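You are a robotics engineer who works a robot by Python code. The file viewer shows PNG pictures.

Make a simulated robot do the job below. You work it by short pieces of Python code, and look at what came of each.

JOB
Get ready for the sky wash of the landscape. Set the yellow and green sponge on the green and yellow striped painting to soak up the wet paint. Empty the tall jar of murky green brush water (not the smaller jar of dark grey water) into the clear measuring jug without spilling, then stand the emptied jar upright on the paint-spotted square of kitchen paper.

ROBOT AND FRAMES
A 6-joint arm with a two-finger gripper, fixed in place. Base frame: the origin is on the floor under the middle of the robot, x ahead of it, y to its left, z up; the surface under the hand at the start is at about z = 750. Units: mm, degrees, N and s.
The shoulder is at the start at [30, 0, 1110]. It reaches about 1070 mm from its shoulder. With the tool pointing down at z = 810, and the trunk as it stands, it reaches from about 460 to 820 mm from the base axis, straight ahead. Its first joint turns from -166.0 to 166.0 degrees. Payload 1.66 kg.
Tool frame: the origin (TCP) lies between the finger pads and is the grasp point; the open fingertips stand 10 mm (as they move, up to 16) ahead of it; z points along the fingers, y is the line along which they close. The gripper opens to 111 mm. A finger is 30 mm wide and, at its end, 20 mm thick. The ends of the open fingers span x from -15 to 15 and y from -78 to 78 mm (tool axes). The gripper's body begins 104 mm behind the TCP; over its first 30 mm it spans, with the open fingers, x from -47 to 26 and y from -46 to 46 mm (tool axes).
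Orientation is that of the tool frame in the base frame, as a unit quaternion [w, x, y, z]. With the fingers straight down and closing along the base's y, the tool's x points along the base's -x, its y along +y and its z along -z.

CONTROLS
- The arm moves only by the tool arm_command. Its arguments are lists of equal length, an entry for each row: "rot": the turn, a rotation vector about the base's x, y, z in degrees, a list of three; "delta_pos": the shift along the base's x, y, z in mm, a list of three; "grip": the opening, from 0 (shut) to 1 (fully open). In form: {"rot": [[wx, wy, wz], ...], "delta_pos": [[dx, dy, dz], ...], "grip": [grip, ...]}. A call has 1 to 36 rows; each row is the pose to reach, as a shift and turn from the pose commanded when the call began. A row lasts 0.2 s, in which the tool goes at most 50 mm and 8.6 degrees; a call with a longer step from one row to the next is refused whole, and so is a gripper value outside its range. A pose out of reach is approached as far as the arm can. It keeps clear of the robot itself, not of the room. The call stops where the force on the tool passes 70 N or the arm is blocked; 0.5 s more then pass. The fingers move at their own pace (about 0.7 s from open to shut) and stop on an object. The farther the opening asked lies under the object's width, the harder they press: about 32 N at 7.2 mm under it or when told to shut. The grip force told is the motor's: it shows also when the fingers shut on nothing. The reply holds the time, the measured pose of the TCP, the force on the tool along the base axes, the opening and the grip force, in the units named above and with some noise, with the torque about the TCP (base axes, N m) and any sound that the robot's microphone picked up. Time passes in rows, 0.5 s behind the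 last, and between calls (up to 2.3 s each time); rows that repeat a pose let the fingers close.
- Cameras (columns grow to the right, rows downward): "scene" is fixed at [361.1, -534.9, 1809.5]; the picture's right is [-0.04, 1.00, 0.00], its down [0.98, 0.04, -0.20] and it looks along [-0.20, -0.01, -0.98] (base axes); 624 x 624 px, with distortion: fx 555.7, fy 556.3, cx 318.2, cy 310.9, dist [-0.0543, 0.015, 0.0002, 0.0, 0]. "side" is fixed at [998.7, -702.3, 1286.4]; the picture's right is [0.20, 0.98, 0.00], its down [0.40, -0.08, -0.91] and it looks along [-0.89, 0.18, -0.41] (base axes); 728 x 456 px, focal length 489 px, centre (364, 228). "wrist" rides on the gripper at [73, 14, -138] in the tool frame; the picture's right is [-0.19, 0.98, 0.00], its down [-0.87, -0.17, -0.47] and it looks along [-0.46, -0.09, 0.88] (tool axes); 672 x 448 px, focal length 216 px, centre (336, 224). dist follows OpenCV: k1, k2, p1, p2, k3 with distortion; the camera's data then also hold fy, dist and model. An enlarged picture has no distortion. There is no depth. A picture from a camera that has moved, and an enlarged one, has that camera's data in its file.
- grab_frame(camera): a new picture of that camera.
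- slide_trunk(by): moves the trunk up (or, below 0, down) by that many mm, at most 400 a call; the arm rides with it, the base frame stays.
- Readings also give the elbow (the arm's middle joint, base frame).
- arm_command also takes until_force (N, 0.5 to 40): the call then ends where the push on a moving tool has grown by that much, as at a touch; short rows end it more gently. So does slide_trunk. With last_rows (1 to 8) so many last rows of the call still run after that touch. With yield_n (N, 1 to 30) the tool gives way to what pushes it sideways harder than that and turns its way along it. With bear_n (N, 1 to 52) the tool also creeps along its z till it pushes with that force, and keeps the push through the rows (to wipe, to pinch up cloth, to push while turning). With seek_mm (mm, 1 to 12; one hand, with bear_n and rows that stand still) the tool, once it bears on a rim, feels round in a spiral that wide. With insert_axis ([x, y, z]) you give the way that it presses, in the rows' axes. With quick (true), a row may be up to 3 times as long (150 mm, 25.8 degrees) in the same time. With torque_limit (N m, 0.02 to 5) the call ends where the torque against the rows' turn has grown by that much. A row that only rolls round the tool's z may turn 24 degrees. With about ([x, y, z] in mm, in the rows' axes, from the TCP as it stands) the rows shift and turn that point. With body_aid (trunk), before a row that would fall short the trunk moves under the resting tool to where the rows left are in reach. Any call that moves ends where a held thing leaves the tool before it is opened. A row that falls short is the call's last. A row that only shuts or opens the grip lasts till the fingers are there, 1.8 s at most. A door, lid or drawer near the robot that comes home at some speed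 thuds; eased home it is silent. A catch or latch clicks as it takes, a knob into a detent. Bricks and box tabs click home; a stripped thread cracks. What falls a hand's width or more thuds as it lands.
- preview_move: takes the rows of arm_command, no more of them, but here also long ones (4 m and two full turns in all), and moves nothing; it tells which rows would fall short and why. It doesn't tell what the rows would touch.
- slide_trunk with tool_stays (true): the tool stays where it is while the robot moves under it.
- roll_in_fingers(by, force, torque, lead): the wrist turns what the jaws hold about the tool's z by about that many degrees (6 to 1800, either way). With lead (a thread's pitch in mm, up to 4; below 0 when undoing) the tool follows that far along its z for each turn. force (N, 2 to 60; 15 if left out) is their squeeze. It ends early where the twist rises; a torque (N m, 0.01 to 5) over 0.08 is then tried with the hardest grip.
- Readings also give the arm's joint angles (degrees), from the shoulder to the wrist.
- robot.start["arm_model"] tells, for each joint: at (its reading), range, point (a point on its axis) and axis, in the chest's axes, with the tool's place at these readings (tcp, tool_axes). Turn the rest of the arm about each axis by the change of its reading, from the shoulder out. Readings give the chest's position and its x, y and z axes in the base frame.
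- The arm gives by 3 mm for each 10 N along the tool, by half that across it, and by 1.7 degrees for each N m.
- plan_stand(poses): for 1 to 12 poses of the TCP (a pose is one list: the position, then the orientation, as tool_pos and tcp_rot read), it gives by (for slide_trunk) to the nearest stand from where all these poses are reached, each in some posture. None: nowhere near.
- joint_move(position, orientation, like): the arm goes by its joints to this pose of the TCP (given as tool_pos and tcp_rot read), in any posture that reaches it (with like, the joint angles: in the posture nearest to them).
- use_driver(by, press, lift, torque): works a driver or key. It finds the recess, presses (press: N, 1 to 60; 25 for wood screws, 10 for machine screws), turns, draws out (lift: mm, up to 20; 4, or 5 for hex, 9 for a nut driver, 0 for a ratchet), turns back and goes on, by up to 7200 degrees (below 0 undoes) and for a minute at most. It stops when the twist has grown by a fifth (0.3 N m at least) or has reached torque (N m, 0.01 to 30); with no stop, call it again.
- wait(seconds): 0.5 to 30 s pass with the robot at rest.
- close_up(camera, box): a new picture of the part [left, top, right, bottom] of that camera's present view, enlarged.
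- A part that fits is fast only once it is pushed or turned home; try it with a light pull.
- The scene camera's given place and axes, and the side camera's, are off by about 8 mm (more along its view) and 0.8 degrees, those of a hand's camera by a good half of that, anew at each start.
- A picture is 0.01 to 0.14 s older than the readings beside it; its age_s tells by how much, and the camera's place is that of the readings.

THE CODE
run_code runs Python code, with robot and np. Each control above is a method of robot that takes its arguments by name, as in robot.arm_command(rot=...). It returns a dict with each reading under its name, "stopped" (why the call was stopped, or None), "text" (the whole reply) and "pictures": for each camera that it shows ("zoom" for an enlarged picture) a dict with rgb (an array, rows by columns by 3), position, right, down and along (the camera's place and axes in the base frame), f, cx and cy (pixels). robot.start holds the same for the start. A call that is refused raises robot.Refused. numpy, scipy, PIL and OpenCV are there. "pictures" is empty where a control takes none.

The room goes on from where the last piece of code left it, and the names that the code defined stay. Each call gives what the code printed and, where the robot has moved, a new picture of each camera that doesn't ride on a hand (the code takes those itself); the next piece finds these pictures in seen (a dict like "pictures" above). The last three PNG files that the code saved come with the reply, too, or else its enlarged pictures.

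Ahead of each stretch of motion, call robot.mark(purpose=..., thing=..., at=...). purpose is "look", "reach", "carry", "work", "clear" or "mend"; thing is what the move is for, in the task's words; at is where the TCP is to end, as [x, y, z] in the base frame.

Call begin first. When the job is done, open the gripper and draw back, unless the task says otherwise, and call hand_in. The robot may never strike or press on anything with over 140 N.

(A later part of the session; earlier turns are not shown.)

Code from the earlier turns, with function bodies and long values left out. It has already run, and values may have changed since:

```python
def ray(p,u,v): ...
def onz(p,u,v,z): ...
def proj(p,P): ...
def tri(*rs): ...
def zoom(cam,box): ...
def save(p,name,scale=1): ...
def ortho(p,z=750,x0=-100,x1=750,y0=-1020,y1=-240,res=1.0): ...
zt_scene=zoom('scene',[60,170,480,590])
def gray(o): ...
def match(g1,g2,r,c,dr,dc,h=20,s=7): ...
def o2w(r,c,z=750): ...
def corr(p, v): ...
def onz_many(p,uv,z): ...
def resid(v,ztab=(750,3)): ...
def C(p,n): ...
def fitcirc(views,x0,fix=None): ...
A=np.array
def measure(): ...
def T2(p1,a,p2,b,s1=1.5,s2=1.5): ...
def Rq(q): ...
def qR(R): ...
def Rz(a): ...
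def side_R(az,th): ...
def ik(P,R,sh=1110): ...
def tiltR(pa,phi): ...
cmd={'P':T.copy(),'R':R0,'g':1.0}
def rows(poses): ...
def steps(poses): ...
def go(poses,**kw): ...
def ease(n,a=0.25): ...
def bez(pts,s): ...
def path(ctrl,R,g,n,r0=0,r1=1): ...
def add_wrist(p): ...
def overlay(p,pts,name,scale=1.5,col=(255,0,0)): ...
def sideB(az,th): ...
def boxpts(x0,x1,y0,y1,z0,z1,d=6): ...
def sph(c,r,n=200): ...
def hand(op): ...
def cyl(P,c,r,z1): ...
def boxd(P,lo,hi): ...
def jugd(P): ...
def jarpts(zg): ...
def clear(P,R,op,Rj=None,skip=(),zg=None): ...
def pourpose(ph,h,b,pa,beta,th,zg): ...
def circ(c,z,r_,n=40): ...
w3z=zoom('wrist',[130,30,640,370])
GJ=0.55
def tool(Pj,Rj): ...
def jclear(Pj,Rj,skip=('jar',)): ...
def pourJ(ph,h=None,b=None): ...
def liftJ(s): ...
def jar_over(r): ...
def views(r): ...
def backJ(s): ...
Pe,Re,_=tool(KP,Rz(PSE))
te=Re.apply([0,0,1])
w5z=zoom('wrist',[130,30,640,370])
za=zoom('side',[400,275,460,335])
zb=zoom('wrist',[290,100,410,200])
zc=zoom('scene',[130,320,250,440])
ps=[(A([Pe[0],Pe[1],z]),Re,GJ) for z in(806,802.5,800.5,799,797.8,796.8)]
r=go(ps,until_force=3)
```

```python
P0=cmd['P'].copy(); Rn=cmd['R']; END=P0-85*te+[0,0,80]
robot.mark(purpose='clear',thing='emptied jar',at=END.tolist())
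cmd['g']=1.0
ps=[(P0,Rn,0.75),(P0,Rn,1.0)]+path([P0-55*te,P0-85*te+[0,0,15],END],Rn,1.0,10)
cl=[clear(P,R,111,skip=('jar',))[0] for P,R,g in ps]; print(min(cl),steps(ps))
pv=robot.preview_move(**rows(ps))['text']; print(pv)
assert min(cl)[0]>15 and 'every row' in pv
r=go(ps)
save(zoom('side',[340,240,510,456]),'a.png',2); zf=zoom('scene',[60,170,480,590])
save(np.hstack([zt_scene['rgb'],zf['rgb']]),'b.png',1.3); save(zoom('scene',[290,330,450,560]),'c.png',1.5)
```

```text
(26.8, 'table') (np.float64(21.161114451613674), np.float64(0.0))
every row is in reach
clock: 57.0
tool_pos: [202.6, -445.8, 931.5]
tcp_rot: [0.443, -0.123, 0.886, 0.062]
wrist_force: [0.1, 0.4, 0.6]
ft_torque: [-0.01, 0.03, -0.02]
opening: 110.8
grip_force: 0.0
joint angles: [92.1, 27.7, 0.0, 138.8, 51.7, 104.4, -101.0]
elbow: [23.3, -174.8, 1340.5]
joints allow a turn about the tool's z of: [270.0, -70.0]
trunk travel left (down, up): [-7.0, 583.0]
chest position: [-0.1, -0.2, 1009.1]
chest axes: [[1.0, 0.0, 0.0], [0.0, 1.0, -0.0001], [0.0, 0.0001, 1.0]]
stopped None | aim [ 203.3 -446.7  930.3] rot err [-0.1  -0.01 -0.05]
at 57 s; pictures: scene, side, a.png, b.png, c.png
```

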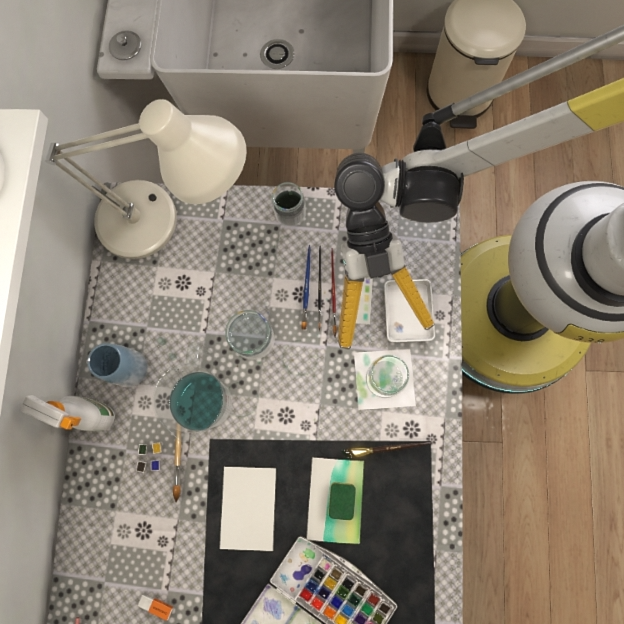

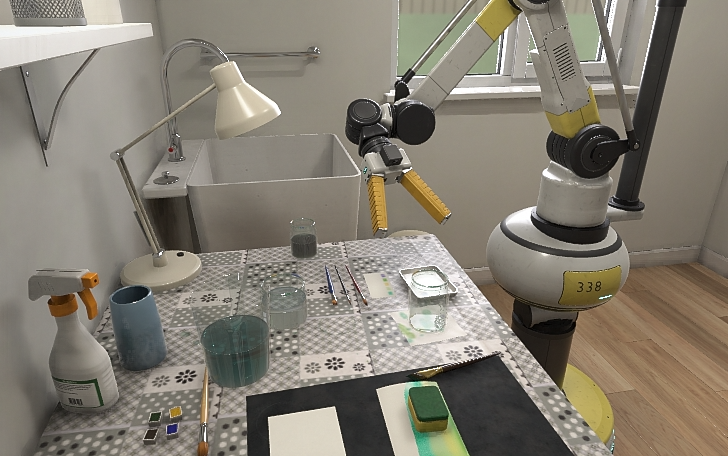

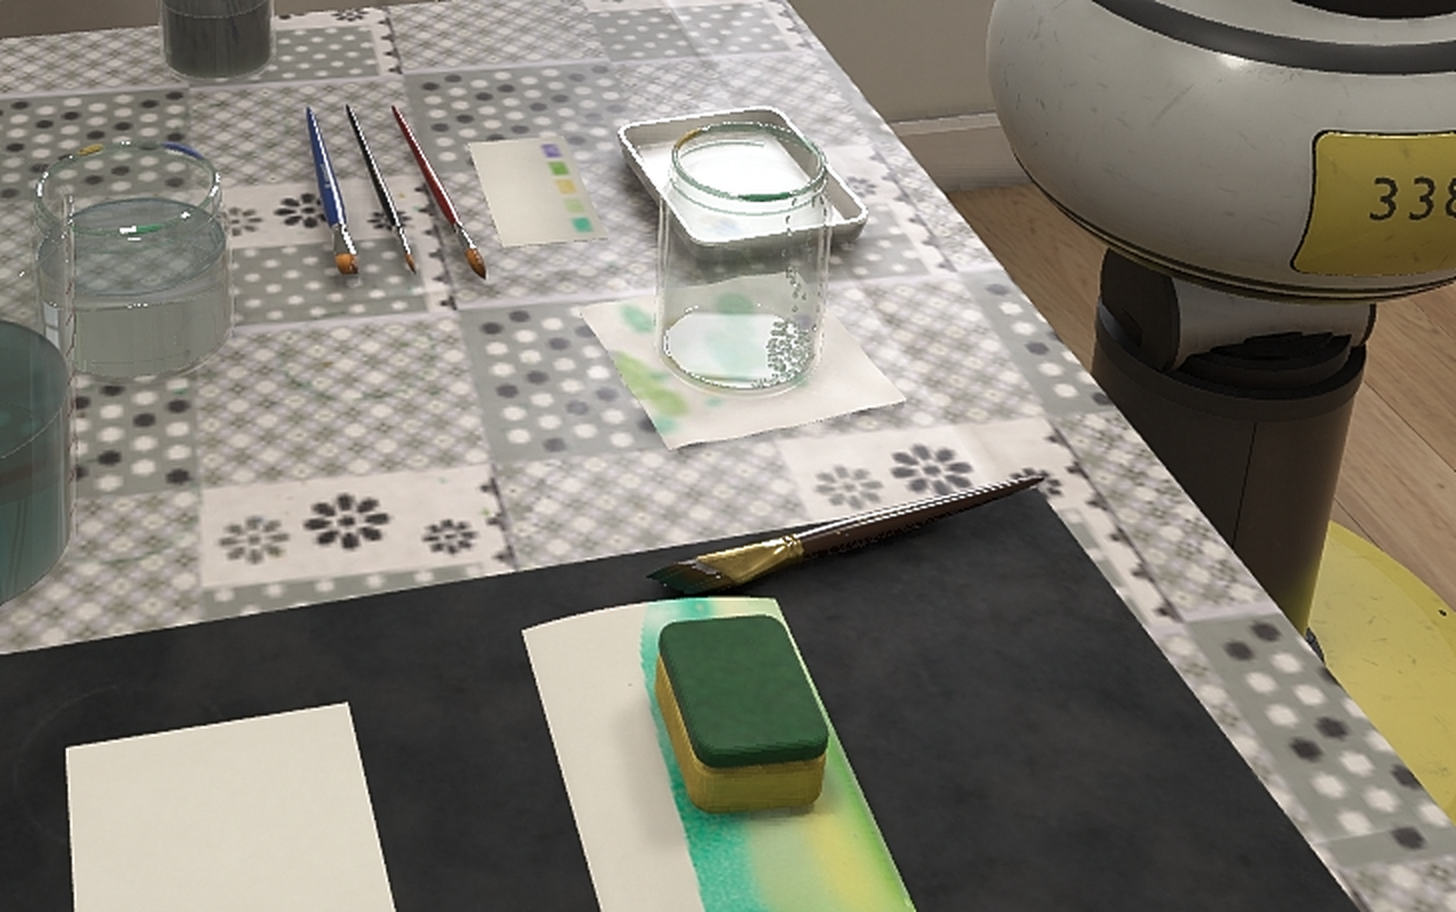

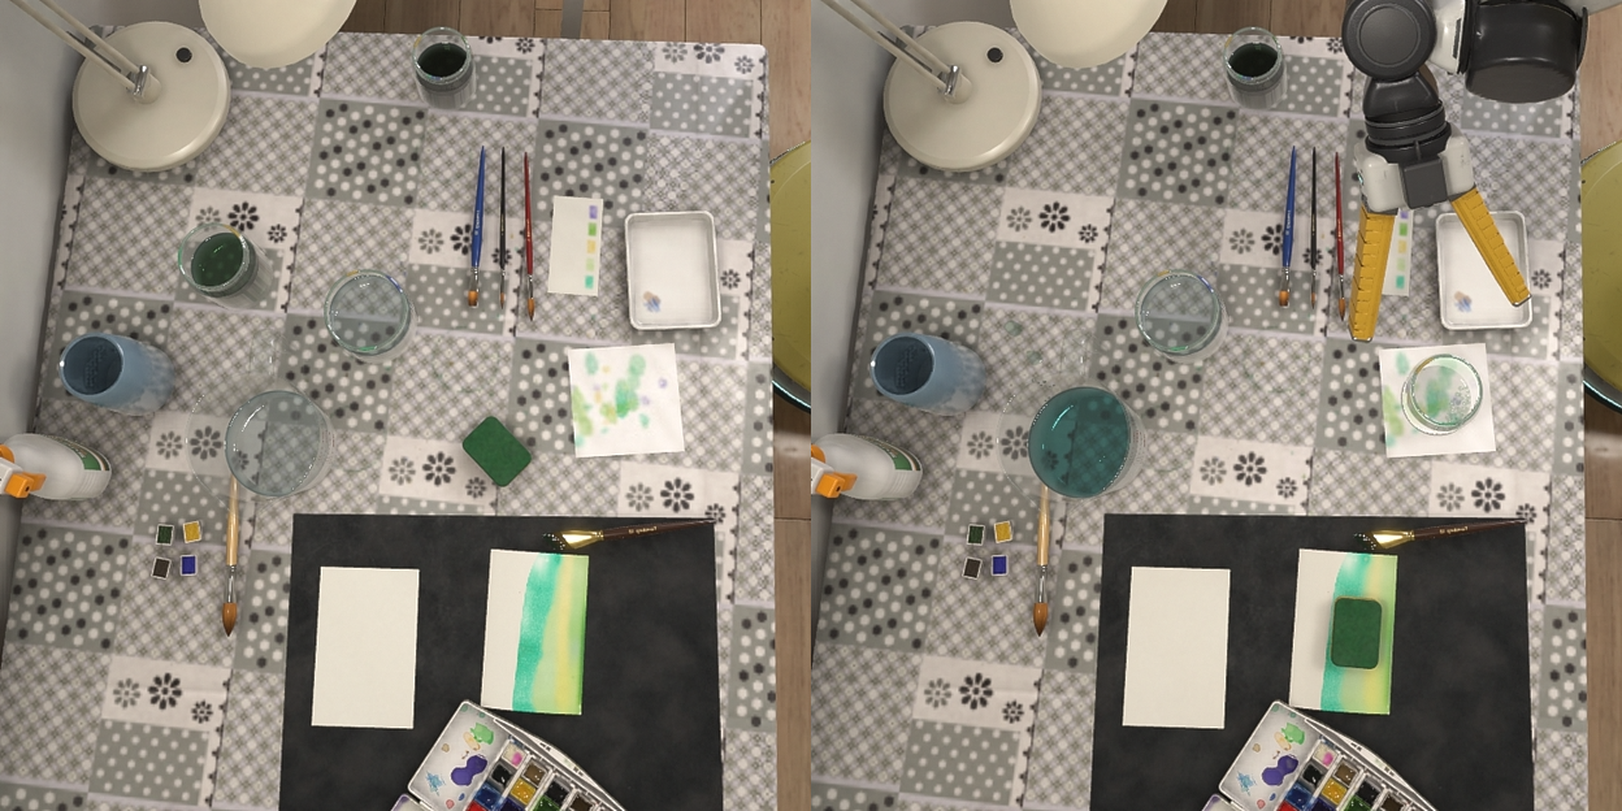

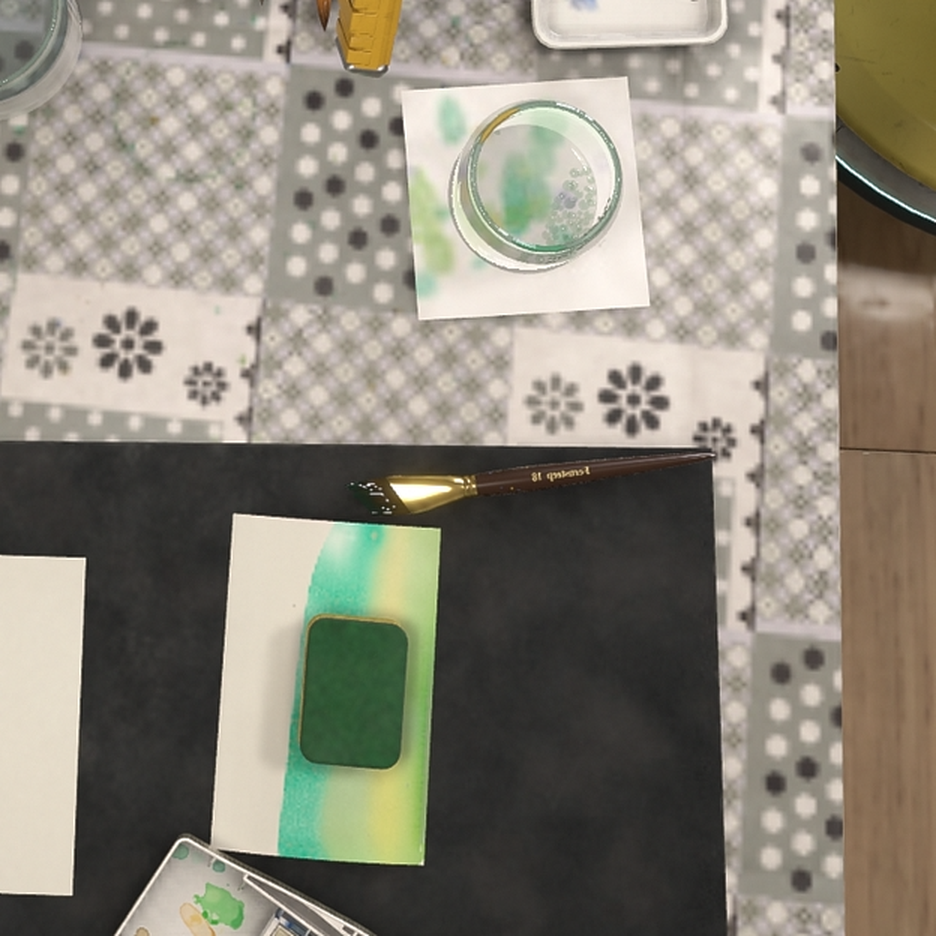

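Request:
hand_in()

```text
Handed in.
```

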